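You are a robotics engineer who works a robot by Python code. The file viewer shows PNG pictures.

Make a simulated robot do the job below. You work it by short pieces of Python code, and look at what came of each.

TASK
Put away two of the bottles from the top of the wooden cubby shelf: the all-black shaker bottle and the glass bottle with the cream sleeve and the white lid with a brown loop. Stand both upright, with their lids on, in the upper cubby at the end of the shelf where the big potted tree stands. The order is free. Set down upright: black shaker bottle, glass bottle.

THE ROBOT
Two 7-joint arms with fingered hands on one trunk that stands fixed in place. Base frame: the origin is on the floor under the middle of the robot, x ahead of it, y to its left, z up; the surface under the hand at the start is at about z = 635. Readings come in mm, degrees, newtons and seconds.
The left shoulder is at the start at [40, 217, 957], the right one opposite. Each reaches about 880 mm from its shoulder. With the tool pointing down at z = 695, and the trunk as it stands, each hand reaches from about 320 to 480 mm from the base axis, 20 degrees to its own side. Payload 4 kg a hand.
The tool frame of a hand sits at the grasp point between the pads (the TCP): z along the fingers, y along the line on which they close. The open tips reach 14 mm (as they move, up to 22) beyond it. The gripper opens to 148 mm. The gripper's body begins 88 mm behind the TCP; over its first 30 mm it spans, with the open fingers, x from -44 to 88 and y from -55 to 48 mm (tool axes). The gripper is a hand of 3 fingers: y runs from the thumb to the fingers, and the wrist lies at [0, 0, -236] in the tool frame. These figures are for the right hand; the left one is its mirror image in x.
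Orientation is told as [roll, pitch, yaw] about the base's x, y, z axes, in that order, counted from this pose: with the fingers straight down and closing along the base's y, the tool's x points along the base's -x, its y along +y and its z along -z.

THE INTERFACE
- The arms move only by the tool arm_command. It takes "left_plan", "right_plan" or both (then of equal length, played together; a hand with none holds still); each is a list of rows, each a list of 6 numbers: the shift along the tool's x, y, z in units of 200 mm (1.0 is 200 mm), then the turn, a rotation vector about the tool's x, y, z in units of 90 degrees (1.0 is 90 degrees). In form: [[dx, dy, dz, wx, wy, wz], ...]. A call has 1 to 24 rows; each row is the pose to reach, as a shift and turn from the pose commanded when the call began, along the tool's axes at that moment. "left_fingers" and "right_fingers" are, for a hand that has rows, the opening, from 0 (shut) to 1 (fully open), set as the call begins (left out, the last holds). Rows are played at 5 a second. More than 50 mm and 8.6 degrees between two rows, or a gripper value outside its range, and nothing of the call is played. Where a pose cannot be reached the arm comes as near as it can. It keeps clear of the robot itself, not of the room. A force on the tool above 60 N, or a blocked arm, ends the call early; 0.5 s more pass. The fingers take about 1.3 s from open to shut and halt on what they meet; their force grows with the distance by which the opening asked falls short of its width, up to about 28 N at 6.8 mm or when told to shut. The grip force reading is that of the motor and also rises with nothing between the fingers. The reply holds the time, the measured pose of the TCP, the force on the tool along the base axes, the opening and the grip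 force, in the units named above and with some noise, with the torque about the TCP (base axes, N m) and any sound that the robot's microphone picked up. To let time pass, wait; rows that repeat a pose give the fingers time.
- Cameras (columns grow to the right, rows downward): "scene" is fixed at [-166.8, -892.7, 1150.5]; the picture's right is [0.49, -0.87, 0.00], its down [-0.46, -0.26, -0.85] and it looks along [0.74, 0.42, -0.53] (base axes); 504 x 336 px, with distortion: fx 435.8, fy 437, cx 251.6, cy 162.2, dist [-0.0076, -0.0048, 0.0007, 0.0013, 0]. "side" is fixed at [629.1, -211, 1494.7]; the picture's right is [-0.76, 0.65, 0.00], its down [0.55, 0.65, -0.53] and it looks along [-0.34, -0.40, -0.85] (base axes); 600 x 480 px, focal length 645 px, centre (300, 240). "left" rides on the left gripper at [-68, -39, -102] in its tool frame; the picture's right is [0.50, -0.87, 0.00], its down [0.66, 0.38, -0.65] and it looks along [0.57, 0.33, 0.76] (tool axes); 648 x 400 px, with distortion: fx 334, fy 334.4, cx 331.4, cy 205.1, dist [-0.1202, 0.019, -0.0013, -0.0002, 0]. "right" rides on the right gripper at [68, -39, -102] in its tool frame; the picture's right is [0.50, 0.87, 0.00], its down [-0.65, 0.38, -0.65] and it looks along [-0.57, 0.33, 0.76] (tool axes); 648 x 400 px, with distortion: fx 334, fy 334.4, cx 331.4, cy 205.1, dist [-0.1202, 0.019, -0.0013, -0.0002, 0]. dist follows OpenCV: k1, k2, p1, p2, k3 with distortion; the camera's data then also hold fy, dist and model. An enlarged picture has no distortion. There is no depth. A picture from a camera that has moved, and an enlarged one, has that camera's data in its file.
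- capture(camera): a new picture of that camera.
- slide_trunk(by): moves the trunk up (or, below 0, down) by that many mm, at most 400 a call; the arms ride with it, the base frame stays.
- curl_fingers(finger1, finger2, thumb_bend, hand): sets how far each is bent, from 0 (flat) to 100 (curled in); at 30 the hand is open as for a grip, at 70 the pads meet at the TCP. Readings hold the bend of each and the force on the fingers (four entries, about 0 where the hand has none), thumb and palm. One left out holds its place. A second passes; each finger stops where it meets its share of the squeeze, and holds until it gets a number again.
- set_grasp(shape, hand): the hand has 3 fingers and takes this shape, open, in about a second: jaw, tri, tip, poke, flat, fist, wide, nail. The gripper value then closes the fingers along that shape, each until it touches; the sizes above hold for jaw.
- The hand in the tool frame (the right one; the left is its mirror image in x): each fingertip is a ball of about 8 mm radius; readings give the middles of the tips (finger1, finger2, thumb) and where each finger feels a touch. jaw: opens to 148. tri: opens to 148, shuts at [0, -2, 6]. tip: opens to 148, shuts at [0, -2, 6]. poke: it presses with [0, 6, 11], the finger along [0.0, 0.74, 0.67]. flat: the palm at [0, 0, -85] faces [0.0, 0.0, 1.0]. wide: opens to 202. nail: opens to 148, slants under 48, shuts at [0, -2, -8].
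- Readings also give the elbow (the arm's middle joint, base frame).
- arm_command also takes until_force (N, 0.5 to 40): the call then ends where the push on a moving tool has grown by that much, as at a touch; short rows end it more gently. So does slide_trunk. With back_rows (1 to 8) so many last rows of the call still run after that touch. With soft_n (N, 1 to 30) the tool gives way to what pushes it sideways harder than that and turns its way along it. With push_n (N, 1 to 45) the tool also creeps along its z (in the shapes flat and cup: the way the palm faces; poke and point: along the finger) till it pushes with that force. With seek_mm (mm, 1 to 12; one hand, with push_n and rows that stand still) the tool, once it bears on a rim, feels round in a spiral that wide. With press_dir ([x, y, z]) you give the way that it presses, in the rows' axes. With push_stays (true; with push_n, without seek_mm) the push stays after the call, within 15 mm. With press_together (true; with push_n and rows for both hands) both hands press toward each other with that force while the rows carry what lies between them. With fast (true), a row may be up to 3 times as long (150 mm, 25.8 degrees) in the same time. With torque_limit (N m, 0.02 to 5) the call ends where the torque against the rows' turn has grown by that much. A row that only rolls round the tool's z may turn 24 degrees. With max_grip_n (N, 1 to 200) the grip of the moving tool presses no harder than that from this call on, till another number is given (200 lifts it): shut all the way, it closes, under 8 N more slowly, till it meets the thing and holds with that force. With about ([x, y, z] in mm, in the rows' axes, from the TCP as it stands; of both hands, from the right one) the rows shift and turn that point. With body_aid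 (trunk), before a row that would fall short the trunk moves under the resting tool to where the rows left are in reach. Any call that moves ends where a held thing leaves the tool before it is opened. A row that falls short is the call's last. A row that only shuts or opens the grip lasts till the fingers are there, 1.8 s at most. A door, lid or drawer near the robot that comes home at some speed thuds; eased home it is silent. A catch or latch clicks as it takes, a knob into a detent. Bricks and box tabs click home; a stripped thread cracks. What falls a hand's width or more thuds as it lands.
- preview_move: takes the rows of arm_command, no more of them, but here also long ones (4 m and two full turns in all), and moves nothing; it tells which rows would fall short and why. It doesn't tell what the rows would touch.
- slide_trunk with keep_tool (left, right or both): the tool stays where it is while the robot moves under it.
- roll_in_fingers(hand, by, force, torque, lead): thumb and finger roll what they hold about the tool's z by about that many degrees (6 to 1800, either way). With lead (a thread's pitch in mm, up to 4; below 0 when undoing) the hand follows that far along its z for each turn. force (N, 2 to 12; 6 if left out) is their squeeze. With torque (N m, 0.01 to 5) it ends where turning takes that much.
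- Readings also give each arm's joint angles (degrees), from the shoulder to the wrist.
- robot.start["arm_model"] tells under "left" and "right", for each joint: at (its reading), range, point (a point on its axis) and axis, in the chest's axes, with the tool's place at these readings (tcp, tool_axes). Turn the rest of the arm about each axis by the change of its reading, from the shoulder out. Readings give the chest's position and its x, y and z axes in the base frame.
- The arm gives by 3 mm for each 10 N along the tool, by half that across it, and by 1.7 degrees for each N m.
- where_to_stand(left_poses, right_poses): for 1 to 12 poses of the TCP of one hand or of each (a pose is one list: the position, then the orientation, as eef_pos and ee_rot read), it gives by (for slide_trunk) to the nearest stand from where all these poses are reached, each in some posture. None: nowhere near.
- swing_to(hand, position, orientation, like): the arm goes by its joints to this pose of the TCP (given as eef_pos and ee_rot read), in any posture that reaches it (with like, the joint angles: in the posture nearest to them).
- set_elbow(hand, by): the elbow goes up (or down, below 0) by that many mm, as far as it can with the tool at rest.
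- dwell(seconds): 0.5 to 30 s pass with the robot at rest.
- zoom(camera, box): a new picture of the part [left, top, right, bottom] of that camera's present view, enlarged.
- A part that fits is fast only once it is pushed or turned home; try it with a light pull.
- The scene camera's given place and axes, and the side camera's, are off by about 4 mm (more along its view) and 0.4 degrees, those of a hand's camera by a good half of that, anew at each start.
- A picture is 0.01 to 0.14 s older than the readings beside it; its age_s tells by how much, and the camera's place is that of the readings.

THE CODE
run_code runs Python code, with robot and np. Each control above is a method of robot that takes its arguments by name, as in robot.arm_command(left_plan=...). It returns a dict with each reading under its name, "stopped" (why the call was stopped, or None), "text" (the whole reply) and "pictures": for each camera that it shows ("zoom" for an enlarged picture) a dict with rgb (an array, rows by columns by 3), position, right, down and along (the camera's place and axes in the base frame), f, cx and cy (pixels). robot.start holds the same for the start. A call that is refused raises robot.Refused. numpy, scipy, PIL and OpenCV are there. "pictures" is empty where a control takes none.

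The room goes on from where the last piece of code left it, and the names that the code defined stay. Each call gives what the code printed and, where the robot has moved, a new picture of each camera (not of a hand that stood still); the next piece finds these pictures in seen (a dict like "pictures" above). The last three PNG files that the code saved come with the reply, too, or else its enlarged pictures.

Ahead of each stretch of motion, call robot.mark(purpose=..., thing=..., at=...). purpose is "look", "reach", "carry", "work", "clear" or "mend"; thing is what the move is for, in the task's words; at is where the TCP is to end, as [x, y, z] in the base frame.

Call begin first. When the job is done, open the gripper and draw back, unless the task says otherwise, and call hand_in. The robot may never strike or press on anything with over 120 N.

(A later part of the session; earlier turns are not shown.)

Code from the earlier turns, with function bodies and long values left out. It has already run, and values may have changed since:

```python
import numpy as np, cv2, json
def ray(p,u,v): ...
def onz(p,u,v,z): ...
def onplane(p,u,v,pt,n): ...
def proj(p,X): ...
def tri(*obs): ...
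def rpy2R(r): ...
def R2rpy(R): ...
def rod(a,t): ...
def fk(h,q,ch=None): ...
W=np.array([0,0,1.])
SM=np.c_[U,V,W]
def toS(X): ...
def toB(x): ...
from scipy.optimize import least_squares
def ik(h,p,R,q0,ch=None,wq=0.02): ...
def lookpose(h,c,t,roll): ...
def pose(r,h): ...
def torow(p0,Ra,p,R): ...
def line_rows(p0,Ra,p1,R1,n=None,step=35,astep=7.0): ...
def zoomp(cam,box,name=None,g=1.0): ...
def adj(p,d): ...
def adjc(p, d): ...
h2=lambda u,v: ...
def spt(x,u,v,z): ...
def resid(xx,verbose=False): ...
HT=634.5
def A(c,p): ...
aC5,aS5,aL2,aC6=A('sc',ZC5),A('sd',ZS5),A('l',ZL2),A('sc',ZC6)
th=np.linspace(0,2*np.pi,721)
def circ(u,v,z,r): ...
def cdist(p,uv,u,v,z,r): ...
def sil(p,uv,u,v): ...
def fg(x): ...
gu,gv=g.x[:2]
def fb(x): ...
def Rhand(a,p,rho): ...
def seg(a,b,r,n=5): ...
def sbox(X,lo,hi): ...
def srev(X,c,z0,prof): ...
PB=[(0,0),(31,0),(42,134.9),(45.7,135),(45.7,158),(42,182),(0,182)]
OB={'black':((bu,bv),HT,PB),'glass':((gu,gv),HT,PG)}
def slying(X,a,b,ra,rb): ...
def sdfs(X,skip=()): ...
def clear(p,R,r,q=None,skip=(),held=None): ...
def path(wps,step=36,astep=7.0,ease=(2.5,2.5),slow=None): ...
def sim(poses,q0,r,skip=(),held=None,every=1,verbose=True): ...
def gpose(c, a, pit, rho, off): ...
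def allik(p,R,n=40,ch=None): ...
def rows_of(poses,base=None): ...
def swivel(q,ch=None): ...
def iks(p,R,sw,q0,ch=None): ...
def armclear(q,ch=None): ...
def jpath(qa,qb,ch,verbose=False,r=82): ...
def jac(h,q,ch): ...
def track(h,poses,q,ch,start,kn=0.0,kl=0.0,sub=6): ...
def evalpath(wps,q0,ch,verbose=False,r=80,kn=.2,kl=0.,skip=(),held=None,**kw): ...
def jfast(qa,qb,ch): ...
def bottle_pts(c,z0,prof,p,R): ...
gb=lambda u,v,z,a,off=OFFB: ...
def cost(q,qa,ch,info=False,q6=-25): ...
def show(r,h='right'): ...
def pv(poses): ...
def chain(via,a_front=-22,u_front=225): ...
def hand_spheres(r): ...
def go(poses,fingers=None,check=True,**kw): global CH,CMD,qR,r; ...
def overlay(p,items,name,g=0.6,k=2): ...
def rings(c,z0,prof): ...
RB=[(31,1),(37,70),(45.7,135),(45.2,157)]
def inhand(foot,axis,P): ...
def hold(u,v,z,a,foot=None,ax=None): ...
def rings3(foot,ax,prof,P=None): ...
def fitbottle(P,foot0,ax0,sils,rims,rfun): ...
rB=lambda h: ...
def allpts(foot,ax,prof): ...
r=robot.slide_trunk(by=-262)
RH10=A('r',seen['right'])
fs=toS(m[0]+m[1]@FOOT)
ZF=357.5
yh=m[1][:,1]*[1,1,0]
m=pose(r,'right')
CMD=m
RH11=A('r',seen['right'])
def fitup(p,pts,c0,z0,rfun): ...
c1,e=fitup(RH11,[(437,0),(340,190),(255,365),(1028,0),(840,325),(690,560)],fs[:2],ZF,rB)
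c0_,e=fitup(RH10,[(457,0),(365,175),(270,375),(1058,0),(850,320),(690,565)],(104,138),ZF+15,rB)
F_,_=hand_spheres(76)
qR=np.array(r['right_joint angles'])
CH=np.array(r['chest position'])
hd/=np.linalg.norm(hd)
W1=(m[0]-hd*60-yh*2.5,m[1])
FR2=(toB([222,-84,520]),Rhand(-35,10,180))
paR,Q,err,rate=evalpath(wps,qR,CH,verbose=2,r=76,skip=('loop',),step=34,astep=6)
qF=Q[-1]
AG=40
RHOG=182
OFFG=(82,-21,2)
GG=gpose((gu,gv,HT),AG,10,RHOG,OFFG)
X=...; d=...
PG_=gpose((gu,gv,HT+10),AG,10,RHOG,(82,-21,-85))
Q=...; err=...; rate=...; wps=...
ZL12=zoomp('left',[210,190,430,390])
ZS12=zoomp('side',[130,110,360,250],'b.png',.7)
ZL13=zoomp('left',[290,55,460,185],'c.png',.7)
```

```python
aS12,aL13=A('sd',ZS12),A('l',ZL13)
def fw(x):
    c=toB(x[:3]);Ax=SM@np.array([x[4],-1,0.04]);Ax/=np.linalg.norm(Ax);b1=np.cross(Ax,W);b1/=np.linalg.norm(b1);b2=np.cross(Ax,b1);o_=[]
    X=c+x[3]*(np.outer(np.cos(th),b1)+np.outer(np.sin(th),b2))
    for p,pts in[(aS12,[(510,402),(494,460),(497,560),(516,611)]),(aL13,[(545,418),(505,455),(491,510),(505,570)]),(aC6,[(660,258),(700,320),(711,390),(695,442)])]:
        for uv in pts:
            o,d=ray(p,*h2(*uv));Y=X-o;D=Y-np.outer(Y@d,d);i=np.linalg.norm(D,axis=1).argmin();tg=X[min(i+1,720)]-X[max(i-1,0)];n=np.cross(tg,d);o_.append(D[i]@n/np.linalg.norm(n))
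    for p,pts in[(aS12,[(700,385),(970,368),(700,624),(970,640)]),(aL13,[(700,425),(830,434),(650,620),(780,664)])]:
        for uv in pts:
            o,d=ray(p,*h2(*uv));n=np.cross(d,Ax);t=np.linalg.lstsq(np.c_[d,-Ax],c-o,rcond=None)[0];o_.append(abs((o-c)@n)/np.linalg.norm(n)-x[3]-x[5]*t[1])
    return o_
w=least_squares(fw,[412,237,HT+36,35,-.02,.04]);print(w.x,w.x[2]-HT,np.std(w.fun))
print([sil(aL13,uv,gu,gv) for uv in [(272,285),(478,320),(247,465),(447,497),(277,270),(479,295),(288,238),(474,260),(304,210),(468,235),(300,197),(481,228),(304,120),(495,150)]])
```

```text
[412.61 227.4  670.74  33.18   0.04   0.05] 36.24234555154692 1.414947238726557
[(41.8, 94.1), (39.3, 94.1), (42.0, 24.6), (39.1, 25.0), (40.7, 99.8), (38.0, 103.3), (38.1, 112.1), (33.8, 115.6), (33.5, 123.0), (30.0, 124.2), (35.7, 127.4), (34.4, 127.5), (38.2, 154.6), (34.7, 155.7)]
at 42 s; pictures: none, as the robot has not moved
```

```python
PG=[(0,0),(38.4,0),(38.7,24.9),(40.3,25),(40.3,94),(39.2,94.1),(39,104),(36,114),(32,123),(32,126.9),(35.2,127),(36,158),(0,158)]
OB['glass']=((gu,gv),HT,PG)
_sd=sdfs
def sdfs(X,skip=()):
    D=_sd(X,skip)
    if 'white' in D: D['white']=slying(X,(412,233,HT+36),(410,42,HT+45),35,47)
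    return D
for a,pit,h,sd_ in [(40,10,84,-19.5),(40,13,84,-19.5),(45,13,84,-19.5),(42,14,83,-19.5),(42,13,86,-19.5)]:
    g_=gpose((gu,gv,HT),a,pit,182,(h,sd_,3));w_={}
    for b_ in np.linspace(0,80,9):
        c=clear(g_[0]-g_[1][:,2]*b_,g_[1],76,skip=('loop','lefthand'))
        for k,v in c.items(): w_[k]=min(w_.get(k,1e9),v)
    print(a,pit,h,{k:round(v,1) for k,v in w_.items() if v<20})
CMD=pose(r,'right');qR=np.array(r['right_joint angles']);CH=np.array(r['chest position'])
AG=42;OFFG=(84,-19.5,3);PITG=13
GG=gpose((gu,gv,HT),AG,PITG,182,OFFG);PG_=(GG[0]-GG[1][:,2]*85,GG[1])
UP=150
st=(CMD[0]+[0,0,UP],CMD[1])
wps=[st,(toB([226,-74,738]),Rhand(-32,10,180)),(toB([236,90,758]),Rhand(5,11,181)),PG_]
pa,Q,err,rate=evalpath(wps,qR,CH+[0,0,UP],verbose=2,r=76,skip=('loop','lefthand'));print(len(pa),err,rate)
pa2,Q,err,rate=evalpath([PG_,GG],Q[-1],CH+[0,0,UP],verbose=6,r=76,skip=('loop','lefthand'),step=22)
print(pv([(p-[0,0,UP],R) for p,R in pa+[GG]]))
```

```text
40 10 84 {'fing-top': 10.2, 'fing-wall': 16.7, 'fing-white': 10.1, 'fing-glass': 4.4, 'body-top': 9.2}
40 13 84 {'fing-top': 10.5, 'fing-wall': 14.1, 'fing-white': 11.7, 'fing-glass': 4.3, 'body-top': 16.1}
45 13 84 {'fing-top': 10.5, 'fing-wall': 12.1, 'fing-white': 11.6, 'fing-glass': 4.3, 'body-top': 16.1}
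42 14 83 {'fing-top': 9.6, 'fing-wall': 12.4, 'fing-white': 11.5, 'fing-glass': 4.3, 'body-top': 17.4}
42 13 86 {'fing-top': 12.5, 'fing-wall': 13.2, 'fing-white': 13.5, 'fing-glass': 4.3, 'body-top': 18.1}
0 [224. -83. 680.] [-49.   2.  25. 109. -29.  24. -56.] 0 sw 92 el [ 425. -504.  864.]
2 [226. -71. 740.] [-53.   4.  26. 122. -24.  10. -48.] 0 sw 91 el [ 444. -510.  885.]
4 [230.  -3. 754.] [-42.   2.  27. 126. -21. -13. -42.] 0 sw 58 el [ 399. -483.  835.]
6 [234.  64. 758.] [-26.  -1.  29. 123. -23. -32. -38.] 0 sw 26 el [ 329. -431.  785.]
8 [243. 124. 757.] [-10.  -3.  33. 115. -32. -43. -33.] 0 sw 5 el [ 247. -370.  760.]
10 [270. 191. 750.] [  6.  -1.  39.  99. -46. -49. -22.] 0 sw -6 el [ 190. -287.  764.]
12 [301. 246. 740.] [ 18.   6.  41.  80. -57. -56.  -6.] 0 sw -9 el [ 172. -208.  787.]
13 [305. 254. 738.] [ 19.   8.  40.  77. -58. -58.  -2.] 0 sw -8 el [ 175. -195.  792.]
{'fing-top': (30, 13), 'fing-white': (31, 13), 'fing-glass': (35, 13), 'body-top': (35, 13)}
14 0.0037821124443375223 11.653787217951914
0 [308. 256. 737.] [ 18.   9.  39.  76. -57. -59.  -1.] 0 sw -6 el [ 183. -192.  792.]
6 [361. 315. 718.] [ 21.  24.  29.  54. -52. -58.  14.] 0 sw 12 el [ 240. -127.  828.]
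{'fing-glass': (4, 6), 'fing-top': (10, 6), 'fing-white': (12, 3), 'fing-wall': (13, 6), 'body-top': (16, 6), 'fing-back': (24, 6), 'fing-div': (30, 6), 'body-glass': (39, 6), 'body-div': (42, 6)}
every row is in reach
at 42 s; pictures: scene, side
```

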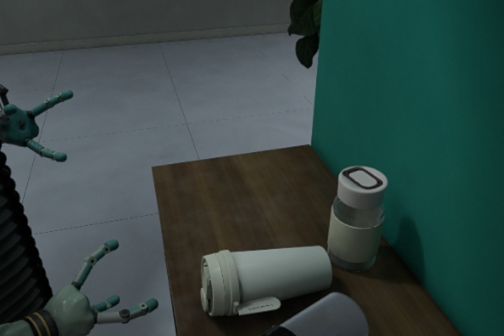

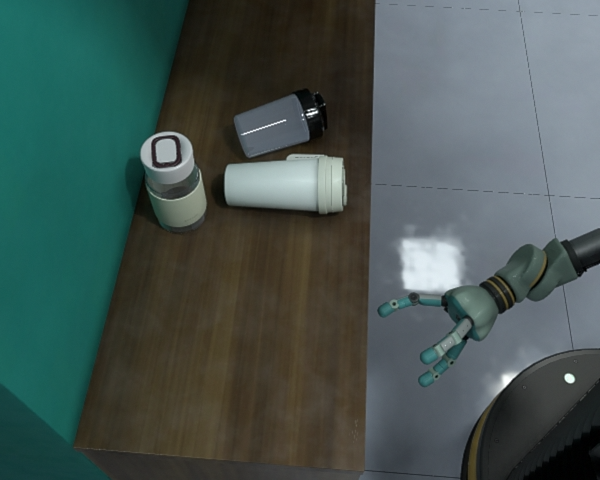

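```python
OFFG=(84,-19,3);GG=gpose((gu,gv,HT),AG,PITG,182,OFFG);PG_=(GG[0]-GG[1][:,2]*85,GG[1])
robot.mark(purpose='reach',thing='glass bottle with the cream sleeve',at=list(GG[0]))
r=robot.slide_trunk(by=UP);show(r)
CMD=pose(r,'right');qR=np.array(r['right_joint angles']);CH=np.array(r['chest position'])
if not r['stopped'] and abs(CMD[0][2]-st[0][2])<8:
    wps=[CMD,(toB([226,-74,738]),Rhand(-32,10,180)),(toB([236,90,758]),Rhand(5,11,181)),PG_]
    pa=path(wps,step=38,astep=7);go(pa)
    RH13=A('r',robot.capture(camera='right')['pictures']['right'])
    RG=[(37,1),(40.3,25),(40.3,94),(35,127),(35.5,155)]
    overlay(RH13,[(rings((gu,gv),HT,RG),(255,0,0))],'a.png',.7)
```

```text
t 44.0 stopped None | S [223.2 -82.1 670.1] rot [-0.9, -80.0, -9.4] F [-0.4, 0.3, -0.1] T [0.01, 0.02, -0.02]
  w 137.0 grip 0.1 ff [0.0, 0.1, 0.0, 0.0, 0.1, 0.0] tips [[66.3, 39.0, 5.8], [-64.6, 37.8, 5.9], [-0.4, -75.6, 6.6]] bend [33.0, 33.0, 33.0]
  q [-48.1, 2.0, 24.7, 106.2, -28.3, 26.2, -58.3] elbowS [ 422. -501.  864.] sw 93 chest [1.6, -0.2, 1124.7]
   stops so far 1
t 47.9 stopped None | S [304.3 251.4 737.6] rot [9.7, -77.0, -96.6] F [-0.4, 0.0, 0.0] T [-0.02, -0.03, -0.01]
  w 137.0 grip 0.1 ff [0.0, 0.0, 0.0, 0.1, 0.0, 0.1] tips [[66.3, 39.0, 5.8], [-65.9, 37.9, 6.1], [-0.4, -75.6, 6.6]] bend [33.0, 33.0, 33.0]
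  q [18.2, 6.7, 40.9, 78.6, -58.3, -57.0, -3.3] elbowS [ 175. -200.  786.] sw -9 chest [5.0, -0.9, 1124.0]
   stops so far 1
  off target 2.3 mm 0.4 deg [-1.41 -1.8  -0.02]
at 48 s; pictures: scene, right, left, side, a.png
```

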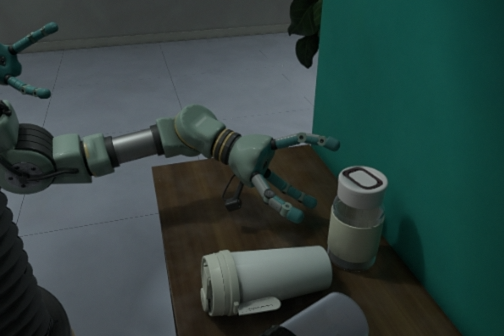

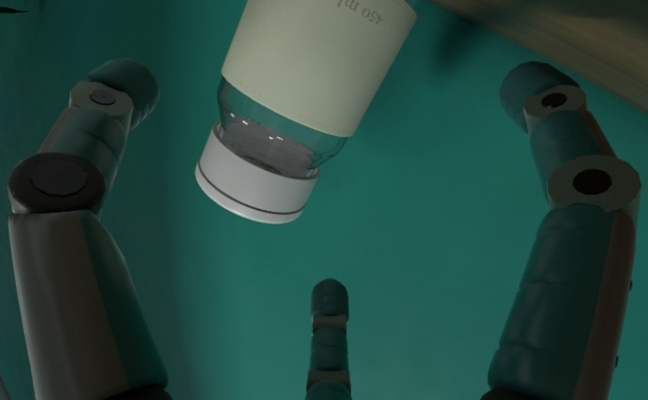

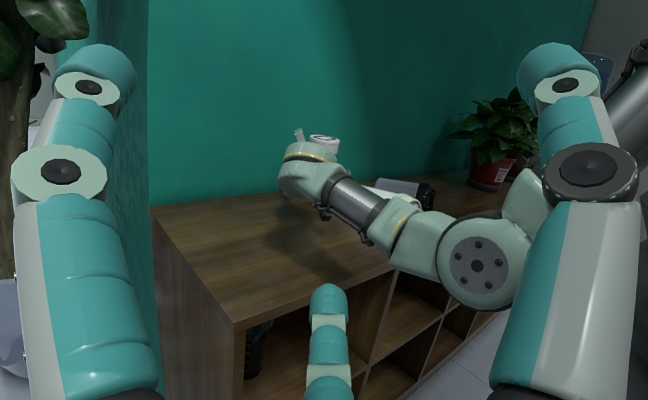

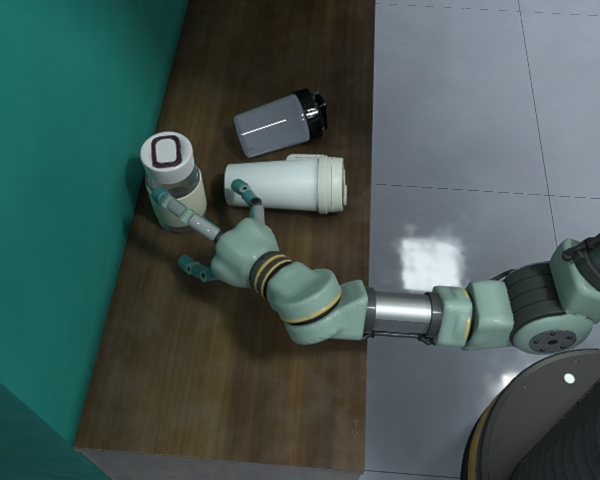

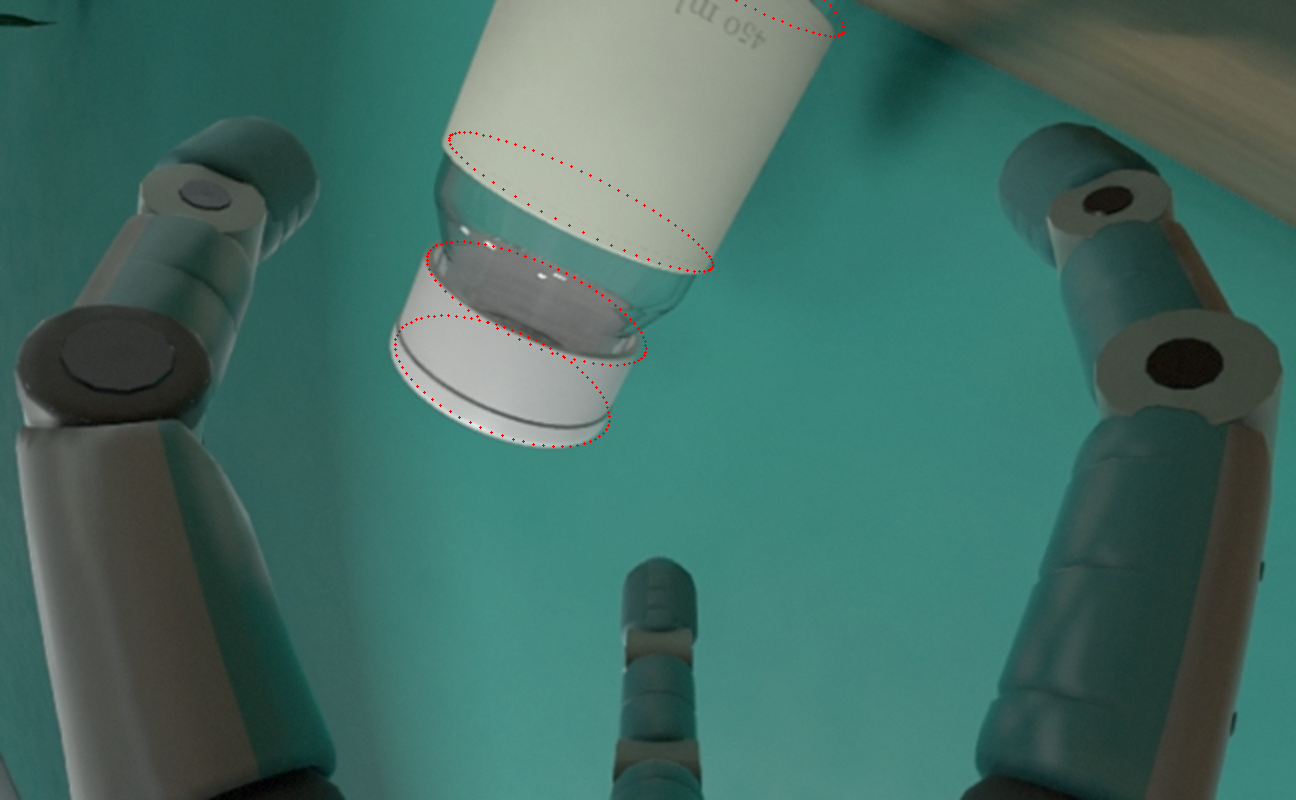

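```python
CMD=pose(r,'right')
GG=gpose((gu,gv,HT),AG,PITG,182,(83.5,-17.5,3.5))
mid=(GG[0]-GG[1][:,2]*50,GG[1])
pa=path([CMD,mid,GG],step=22);print(len(pa))
robot.mark(purpose='reach',thing='glass bottle with the cream sleeve',at=list(GG[0]))
ok=go(pa)
if ok and not r['stopped'] and np.linalg.norm(r['right_force'])<3 and max(r['right_finger forces'])<1:
    go([GG],fingers=0,max_grip_n=22,check=False)
    if r['right_grip_force']<18:
        r=robot.dwell(seconds=1.5);show(r)
```

```text
7
t 50.5 stopped None | S [363.6 313.8 718.1] rot [7.8, -76.5, -95.2] F [0.3, -0.3, -0.1] T [0.0, -0.04, -0.02]
  w 137.0 grip 0.1 ff [0.0, 0.0, 0.0, 0.1, 0.0, 0.1] tips [[66.3, 39.0, 5.8], [-65.9, 37.9, 6.1], [-0.4, -75.6, 6.6]] bend [33.0, 33.0, 33.0]
  q [22.9, 19.3, 40.6, 56.9, -62.3, -50.9, 6.5] elbowS [ 218. -132.  823.] sw -2 chest [5.2, -1.4, 1124.0]
   stops so far 1
  off target 1.0 mm 0.4 deg [ 0.97 -0.35  0.1 ]
t 53.5 stopped None | S [363.5 316.6 719.8] rot [9.0, -76.6, -96.6] F [1.5, -0.9, 3.8] T [-0.02, -0.17, -0.06]
  w 82.3 grip 22.5 ff [14.1, 16.4, 0.0, 0.0, 26.1, 0.0] tips [[34.2, 27.2, 5.4], [-29.3, 22.4, 4.3], [0.2, -62.5, 6.2]] bend [51.0, 55.0, 43.0]
  q [23.0, 19.3, 40.7, 56.9, -62.4, -50.9, 6.8] elbowS [ 218. -132.  823.] sw -2 chest [5.1, -1.2, 1124.0]
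   left_mean force [0.15, -0.05, 0.04]
   right_mean force [0.37, -0.4, 0.54]
   right_touch [[34.4, 21.4, 4.5], [-31.1, 17.6, -0.1], [-0.6, -57.2, 2.9]]
   stops so far 1
  off target 3.1 mm 0.5 deg [0.9  2.41 1.8 ]
at 54 s; pictures: scene, right, side
```

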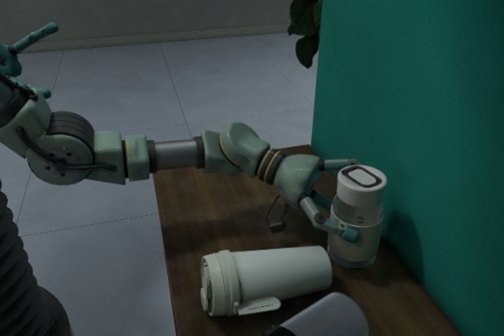

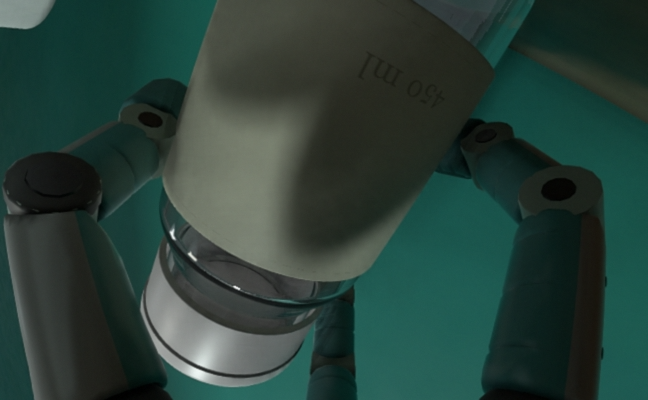

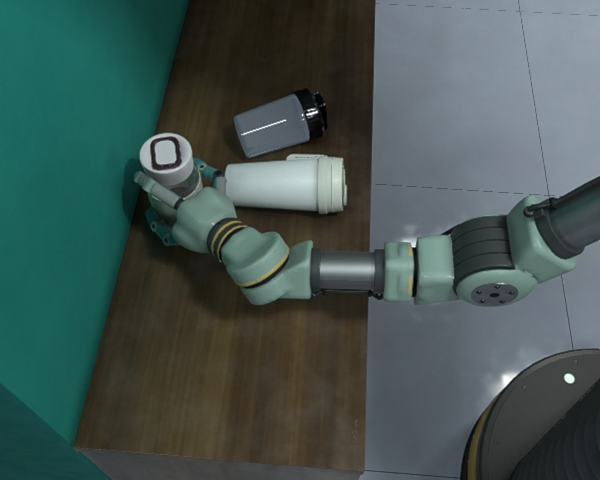

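```python
m=pose(r,'right');CMD=(GG[0]+[0,0,0.5],GG[1]);qR=np.array(r['right_joint angles']);CH=np.array(r['chest position'])
RH14=A('r',seen['right'])
FOOT,AX=inhand((gu-0.5,gv+0.5,HT),(0,0,1),m);print(FOOT,AX)
overlay(RH14,[(rings3(FOOT,AX,RG,m),(255,0,0))],'a.png',.6)
ZC14=zoomp('scene',[260,130,460,290]);overlay(A('sc',ZC14),[(rings3(FOOT,AX,RG,m),(255,0,0))],'b.png',.6)
HB=allpts(FOOT,AX,PG)
FR=hold(240,-72,HT+18,-35)
wps=[CMD,hold(gu-9,gv-4,HT+24,AG-1),hold(305,250,HT+36,30),hold(256,90,HT+34,0),FR]
pa,Q,err,rate=evalpath(wps,qR,CH,verbose=2,r=[45,40,62],skip=('glass','loop','lefthand'),held=HB,step=34,astep=6);print(len(pa),err,rate)
print(pv(pa))
```

```text
[ 83.63 -20.9   13.93] [-0.97  0.04 -0.23]
0 [361. 314. 726.] [ 22.  20.  39.  58. -59. -52.   6.] 0 sw 1 el [ 218. -133.  821.]
2 [327. 295. 752.] [ 17.  16.  36.  74. -48. -55.  -6.] 0 sw 3 el [ 217. -166.  802.]
4 [284. 249. 756.] [  6.  13.  31.  91. -36. -56. -14.] 0 sw 9 el [ 244. -226.  777.]
6 [259. 188. 755.] [ -8.  12.  27. 106. -27. -55. -18.] 0 sw 20 el [ 298. -291.  769.]
8 [243. 123. 754.] [-21.  12.  23. 117. -25. -50. -17.] 0 sw 33 el [ 357. -349.  784.]
10 [233.  61. 752.] [-35.  13.  20. 124. -28. -39. -15.] 0 sw 51 el [ 416. -399.  820.]
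12 [226.   2. 748.] [-46.  12.  21. 126. -38. -22. -13.] 0 sw 72 el [ 451. -443.  858.]
14 [223. -53. 741.] [-53.   8.  24. 125. -47.   0. -17.] 0 sw 89 el [ 457. -488.  886.]
16 [222. -77. 738.] [-55.   6.  26. 124. -47.  10. -23.] 0 sw 95 el [ 458. -503.  897.]
{'held-top': (7, 0), 'held-white': (23, 1), 'body-top': (24, 0), 'fing-white': (26, 0), 'held-div': (26, 0), 'fing-wall': (27, 0), 'held-back': (29, 0), 'held-wall': (40, 0), 'fing-top': (43, 0)}
17 0.004732696839124228 11.431036540414492
every row is in reach
at 54 s; pictures: scene, side, a.png, b.png
```

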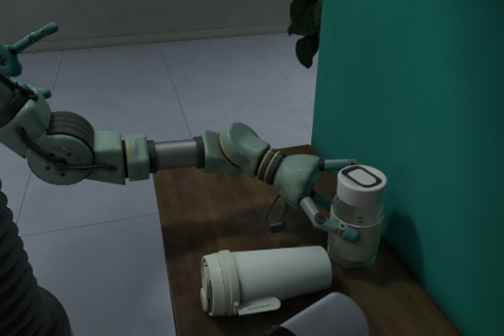

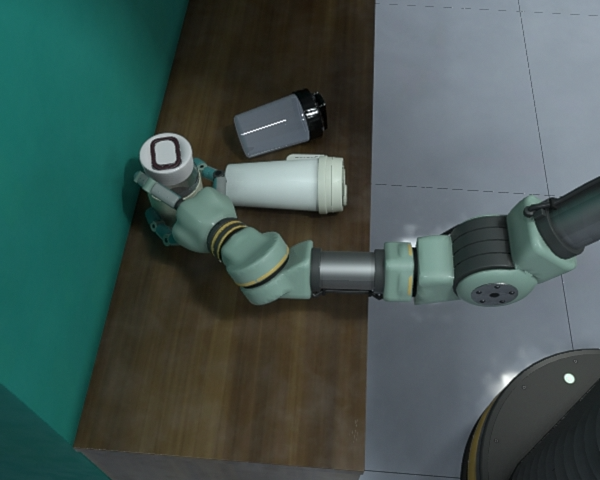

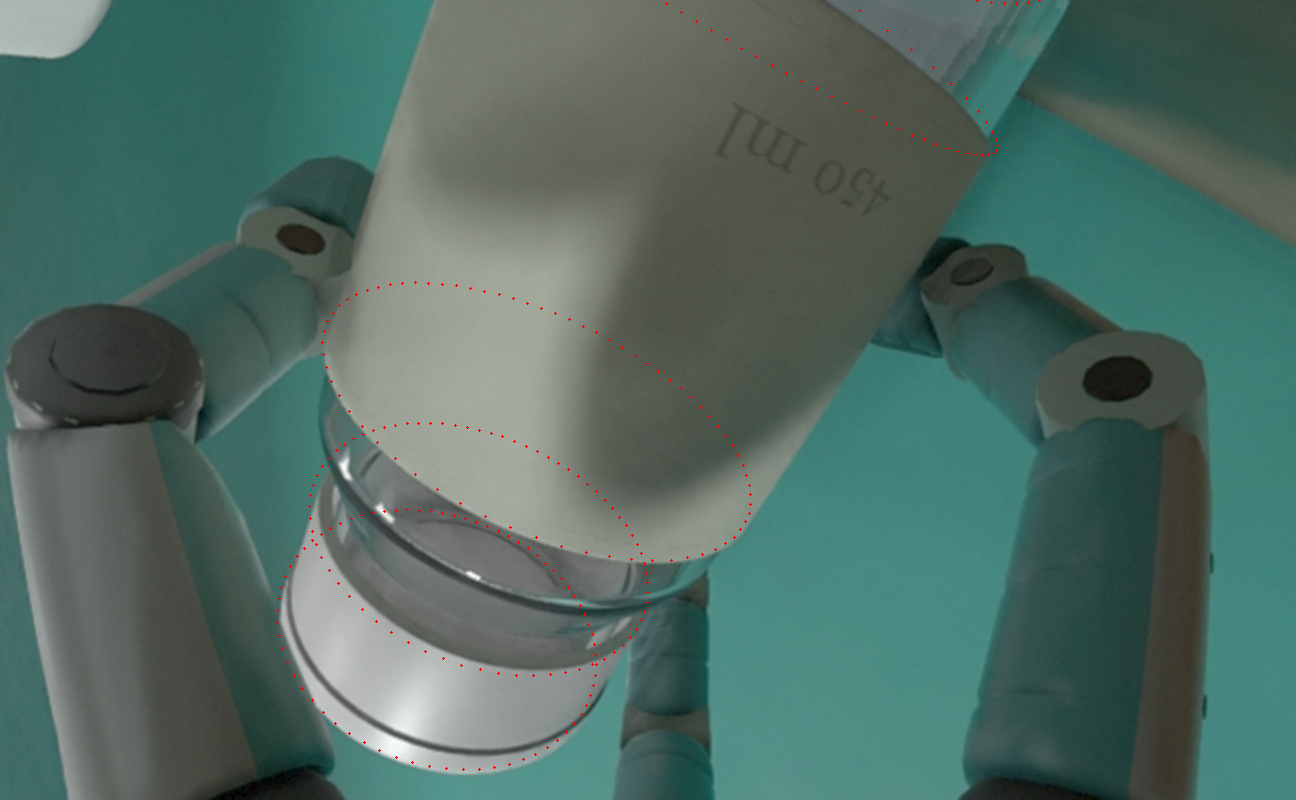

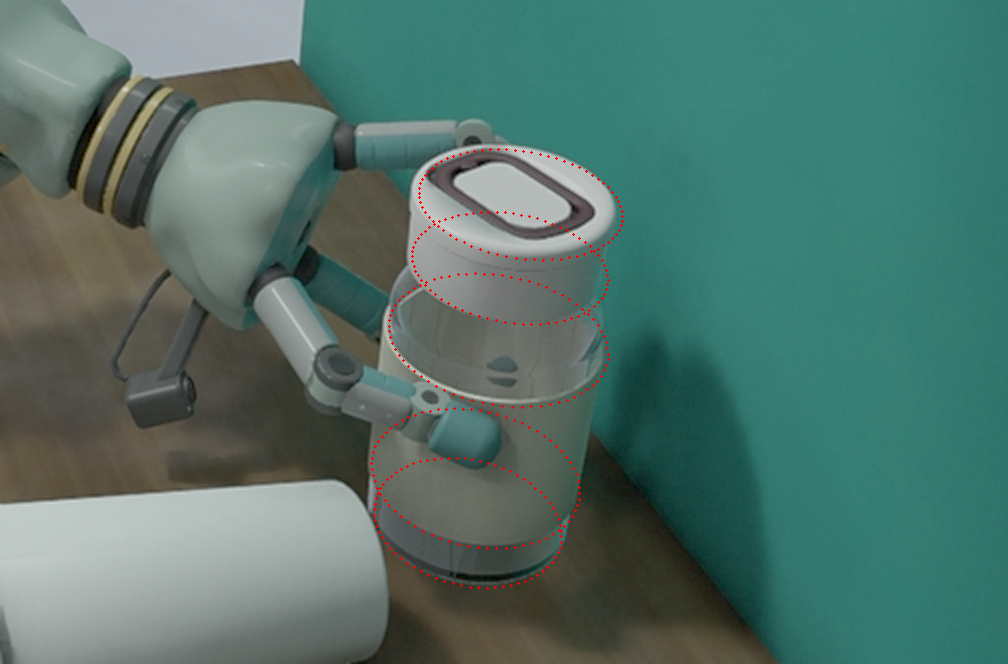

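```python
P2=(232,104)
robot.mark(purpose='carry',thing='glass bottle with the cream sleeve',at=list(hold(*P2,ZF,-18)[0]))
go(pa)
m=pose(r,'right')
ZC15=zoomp('scene',[20,130,210,290]);ZS15=zoomp('side',[350,180,520,330]);ZL15=zoomp('left',[300,130,540,330])
it=[(rings3(FOOT,AX,RG,m),(255,0,0))]
overlay(A('sc',ZC15),it,'a.png',.6);overlay(A('sd',ZS15),it,'b.png',.7);overlay(A('l',ZL15),it,'c.png',.7)
```

```text
t 58.1 stopped None | S [224.6 -76.7 737.1] rot [9.7, -76.2, -20.2] F [-1.3, 0.8, -3.2] T [0.05, -0.03, 0.02]
  w 81.3 grip 22.1 ff [13.9, 16.6, 0.1, 0.0, 30.2, 0.0] tips [[38.5, 22.7, 6.8], [-26.5, 20.3, 4.2], [-0.8, -64.7, 5.3]] bend [50.0, 57.0, 43.0]
  q [-56.4, 8.0, 23.8, 123.9, -27.9, 7.4, -39.6] elbowS [ 471. -496.  903.] sw 98 chest [1.1, 0.5, 1124.1]
   right_touch [[38.3, 18.7, 5.3], [-30.2, 16.8, -0.7], [0.6, -60.2, 0.4]]
   stops so far 1
  off target 2.7 mm 0.5 deg [ 2.43  0.83 -0.7 ]
at 58 s; pictures: scene, right, side, a.png, b.png, c.png
```

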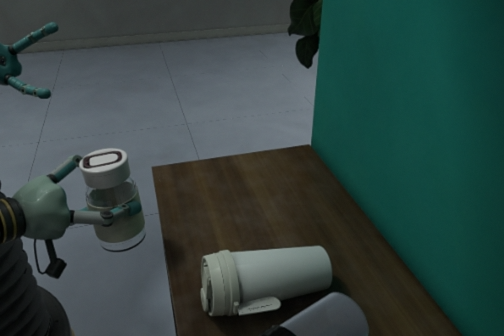

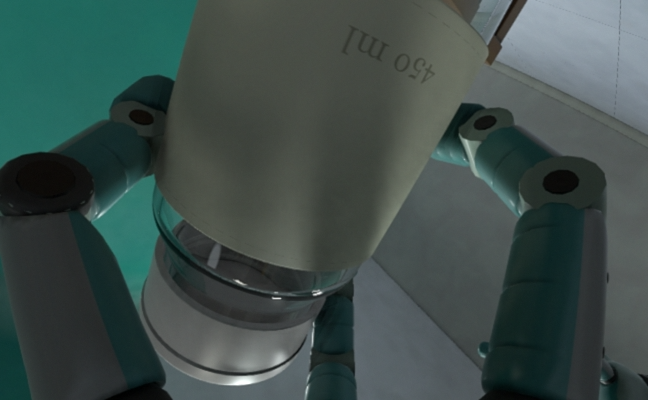

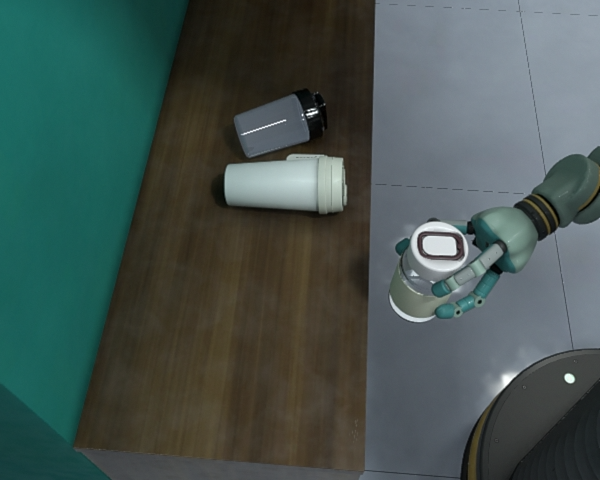

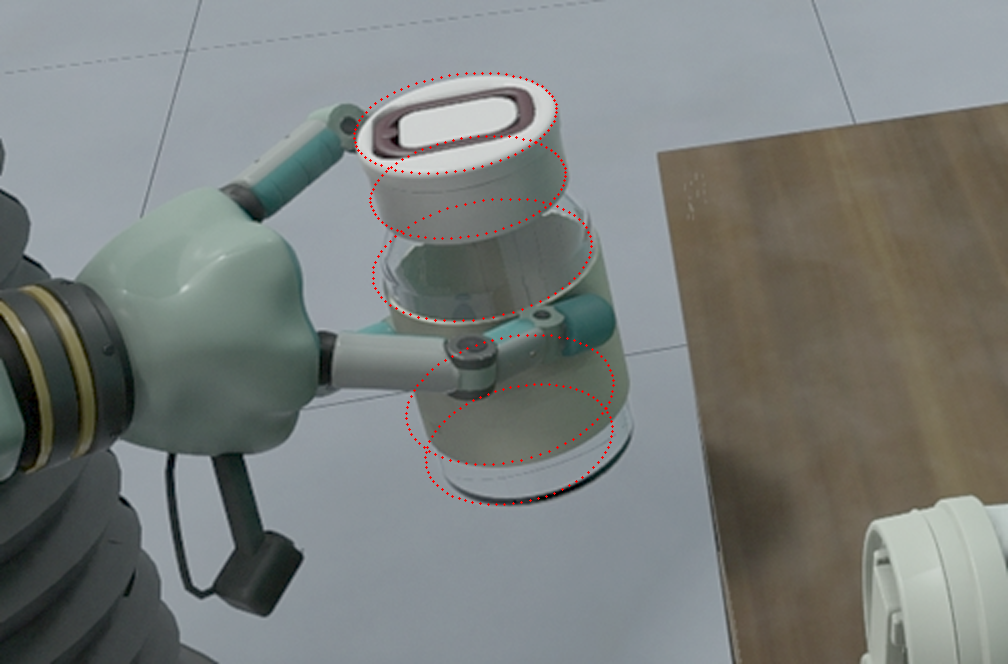

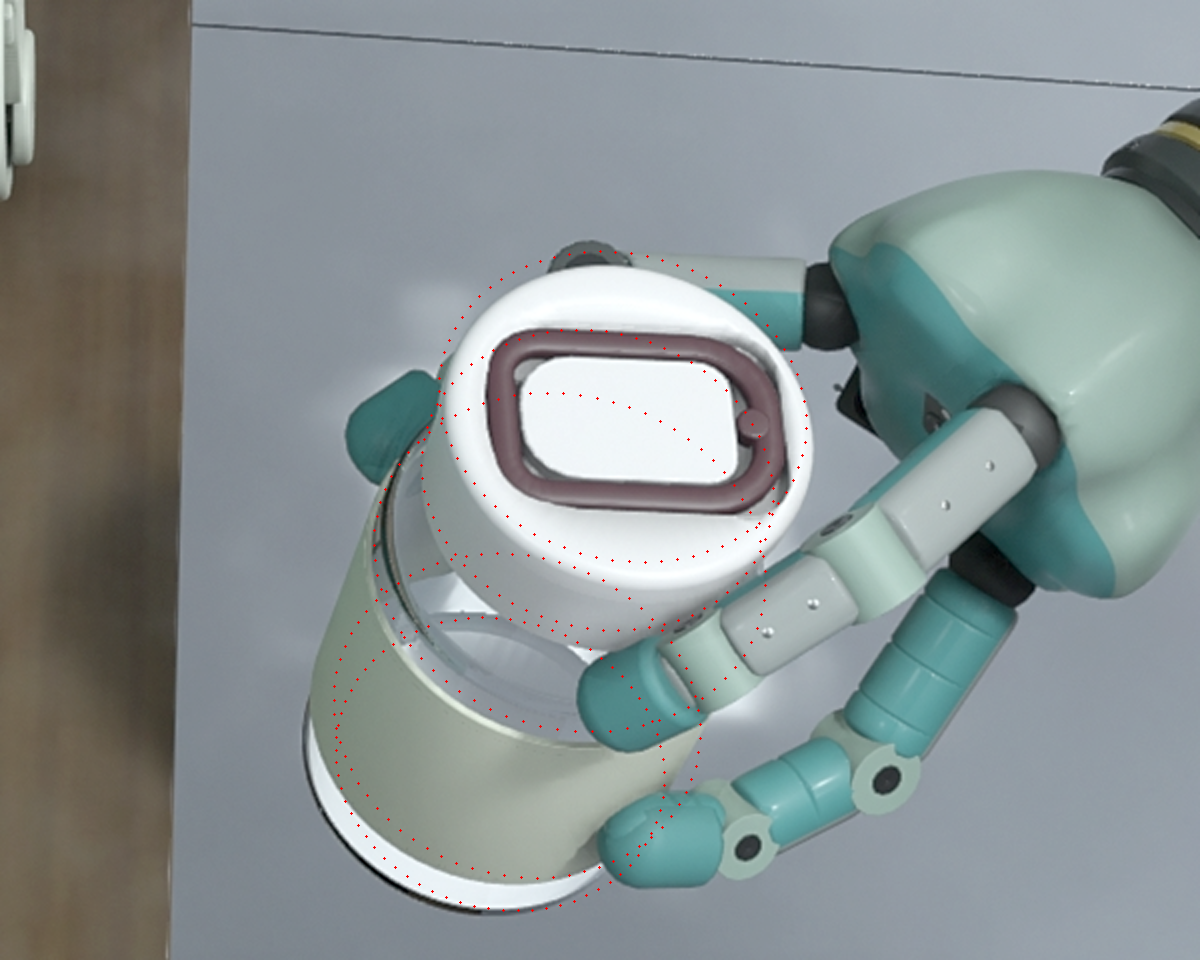

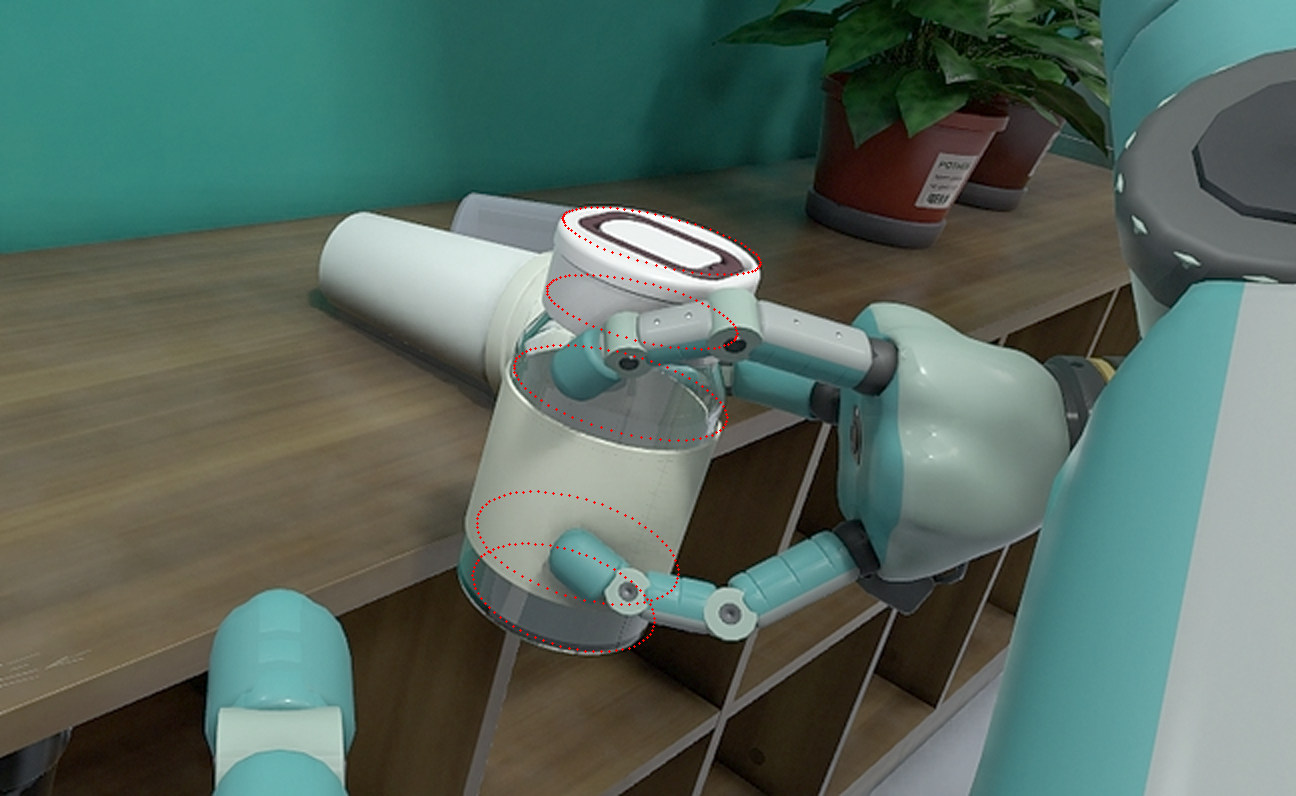

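```python
a15,s15,l15=A('sc',ZC15),A('sd',ZS15),A('l',ZL15);RH15=A('r',seen['right'])
FOOT,AX=fitbottle(m,FOOT,AX,[(a15,[(415,400),(610,280),(628,380)]),(s15,[(355,555),(315,680)]),(l15,[(495,420),(470,510),(705,475),(680,550)])],
  [(a15,(40,94.4),[(392,305),(450,323),(520,312),(580,278)]),(a15,(40,24.8),[(440,455),(500,467),(570,447),(615,412)]),(a15,(34.3,126.1),[(390,228),(450,240),(520,225),(562,195)]),
   (s15,(40,94.4),[(378,590),(410,655),(480,715),(570,743)]),(s15,(40,24.8),[(318,735),(370,820),(450,872),(540,880)]),(s15,(34.3,126.1),[(440,545),(510,615),(590,648)]),
   (l15,(40,94.4),[(515,385),(580,432),(660,450),(712,442)]),(l15,(40,24.8),[(470,540),(520,582)])],lambda h:40.2)
overlay(RH15,[(rings3(FOOT,AX,RG,m),(255,0,0))],'a.png',.6)
HB=allpts(FOOT,AX,PG)
F_,B_=hand_spheres([45,34,65]);print('max v of hand',(toS(m[0]+F_[:,:3]@m[1].T)[:,1]+F_[:,3]).max(),'bottle',toS(m[0]+HB@m[1].T)[:,1].max())
qR=np.array(r['right_joint angles']);CH=np.array(r['chest position']);DN=-150
st=(m[0]+[0,0,DN],m[1])
for P2,a2 in(((230,104),-20),((226,100),-22)):
    wps=[st,hold(240,-70,425,-35),hold(232,5,386,-30),hold(P2[0],P2[1],ZF+9,a2)]
    pa,Q,err,rate=evalpath(wps,qR,CH+[0,0,DN],verbose=3,r=[45,34,65],skip=('glass','loop'),held=HB,step=28,astep=6);print(len(pa),err,rate,'elbow base',fk('right',Q[-1],CH+[0,0,DN])[2][3])
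    E=hold(*P2,ZF,a2);print('open',{k:round(v) for k,v in clear(*E,76,skip=('glass','loop')).items() if v<40})
```

```text
rms 0.77 foot [ 85.39 -24.84  18.53] ax [-0.965, 0.076, -0.251] | footS [243.37 -66.38 648.82] tilt u,v deg [-1.16 -1.96]
max v of hand -22.56142753294823 bottle -27.279225419912294
0 [225. -77. 581.] [-55.   8.  24. 122. -28.   8. -40.] 0 sw 96 el [ 469. -494.  748.]
3 [223. -76. 509.] [-48.   5.  23. 108. -30.  18. -45.] 0 sw 91 el [ 435. -488.  713.]
6 [214.  -2. 475.] [-36.   8.  24.  97. -28.  14. -45.] 0 sw 68 el [ 406. -432.  669.]
9 [212.  78. 457.] [-24.  10.  26.  88. -27.   8. -45.] 0 sw 46 el [ 362. -377.  637.]
11 [212. 102. 455.] [-21.  10.  27.  85. -27.   7. -44.] 0 sw 41 el [ 349. -360.  631.]
{'held-floor': (9, 10), 'body-div': (23, 11), 'body-floor': (33, 11), 'fing-black': (34, 11), 'held-top': (35, 0), 'fing-div': (35, 6), 'fing-top': (42, 0)}
12 0.001675994919030475 5.658392403481841 elbow base [ -63.33 -290.23  630.99]
open {'fing-div': 33, 'fing-floor': 17, 'fing-black': 15, 'body-div': 23, 'body-floor': 25}
0 [225. -77. 581.] [-55.   9.  24. 122. -28.   8. -40.] 0 sw 96 el [ 469. -494.  748.]
3 [223. -76. 510.] [-48.   5.  23. 108. -30.  18. -45.] 0 sw 91 el [ 435. -489.  713.]
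6 [215.  -4. 476.] [-37.   8.  24.  98. -28.  14. -45.] 0 sw 69 el [ 407. -434.  671.]
9 [209.  74. 458.] [-25.  10.  25.  88. -27.   9. -44.] 0 sw 49 el [ 368. -377.  640.]
11 [208.  97. 455.] [-22.  11.  26.  85. -27.   8. -44.] 0 sw 44 el [ 357. -359.  634.]
{'held-floor': (9, 10), 'body-div': (23, 11), 'fing-black': (31, 11), 'body-floor': (34, 11), 'held-top': (35, 0), 'fing-div': (35, 6), 'fing-top': (42, 0), 'held-black': (44, 11)}
12 0.0016765424530612936 5.584246296401318 elbow base [ -68.36 -296.24  633.9 ]
open {'fing-div': 37, 'fing-floor': 17, 'fing-black': 14, 'body-div': 23, 'body-floor': 25}
at 58 s; pictures: a.png
```

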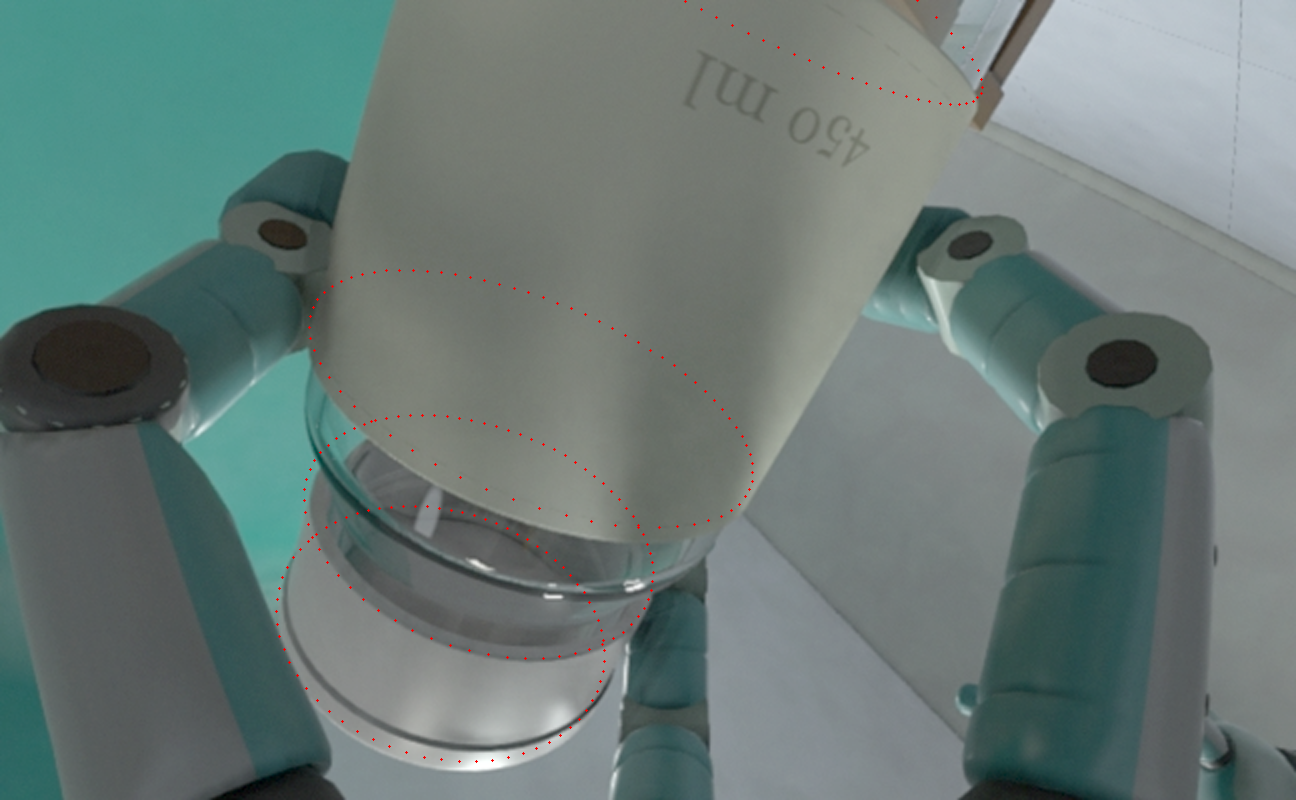

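```python
P2=(231,102);A2=-20
robot.mark(purpose='carry',thing='glass bottle with the cream sleeve',at=list(hold(*P2,ZF,A2)[0]))
r=robot.slide_trunk(by=DN);show(r)
CMD=pose(r,'right');qR=np.array(r['right_joint angles']);CH=np.array(r['chest position'])
if not r['stopped'] and abs(CMD[0][2]-st[0][2])<8:
    wps=[CMD,hold(240,-70,425,-35),hold(232,5,386,-30),hold(P2[0],P2[1],ZF+8,A2)]
    pa=path(wps,step=28,astep=6);go(pa)
    m=pose(r,'right')
    RH16=A('r',robot.capture(camera='right')['pictures']['right']);it=[(rings3(FOOT,AX,RG,m),(255,0,0))]
    overlay(RH16,it,'b.png',.5)
    ZL16=zoomp('left',[230,190,450,390]);overlay(A('l',ZL16),it+[(rings(OB['black'][0],ZF,RB),(255,255,0))],'a.png',.45)
```

```text
t 60.6 stopped None | S [224.7 -76.8 587.7] rot [9.6, -76.2, -20.2] F [0.1, -0.1, -3.0] T [0.02, 0.01, -0.02]
  w 81.3 grip 21.7 ff [13.8, 16.8, 0.0, 0.0, 30.2, 0.0] tips [[38.5, 22.7, 6.8], [-26.5, 20.3, 4.2], [-0.8, -64.7, 5.3]] bend [50.0, 57.0, 43.0]
  q [-56.2, 8.0, 23.7, 123.8, -28.3, 7.4, -39.3] elbowS [ 471. -493.  752.] sw 97 chest [1.2, -1.7, 975.2]
   right_touch [[38.0, 17.9, 4.5], [-29.7, 17.3, -0.8], [-0.1, -59.9, 0.7]]
   stops so far 1
t 63.7 stopped None | S [209.6 101.4 453.5] rot [17.5, -75.0, -42.7] F [-0.4, 0.0, -2.4] T [0.05, -0.05, 0.02]
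  w 81.3 grip 22.6 ff [13.8, 16.6, 0.1, 0.1, 30.2, 0.1] tips [[38.5, 22.7, 6.8], [-26.5, 20.3, 4.2], [-0.8, -64.7, 5.3]] bend [50.0, 57.0, 43.0]
  q [-20.8, 9.0, 27.6, 84.9, -29.7, 8.2, -43.1] elbowS [ 347. -361.  634.] sw 41 chest [2.1, -0.8, 975.9]
   right_touch [[37.6, 18.3, 5.0], [-30.0, 17.2, -1.6], [0.2, -60.5, 0.8]]
   stops so far 1
  off target 3.8 mm 0.4 deg [-3.12  1.89 -0.94]
at 64 s; pictures: scene, right, left, side, b.png, a.png
```

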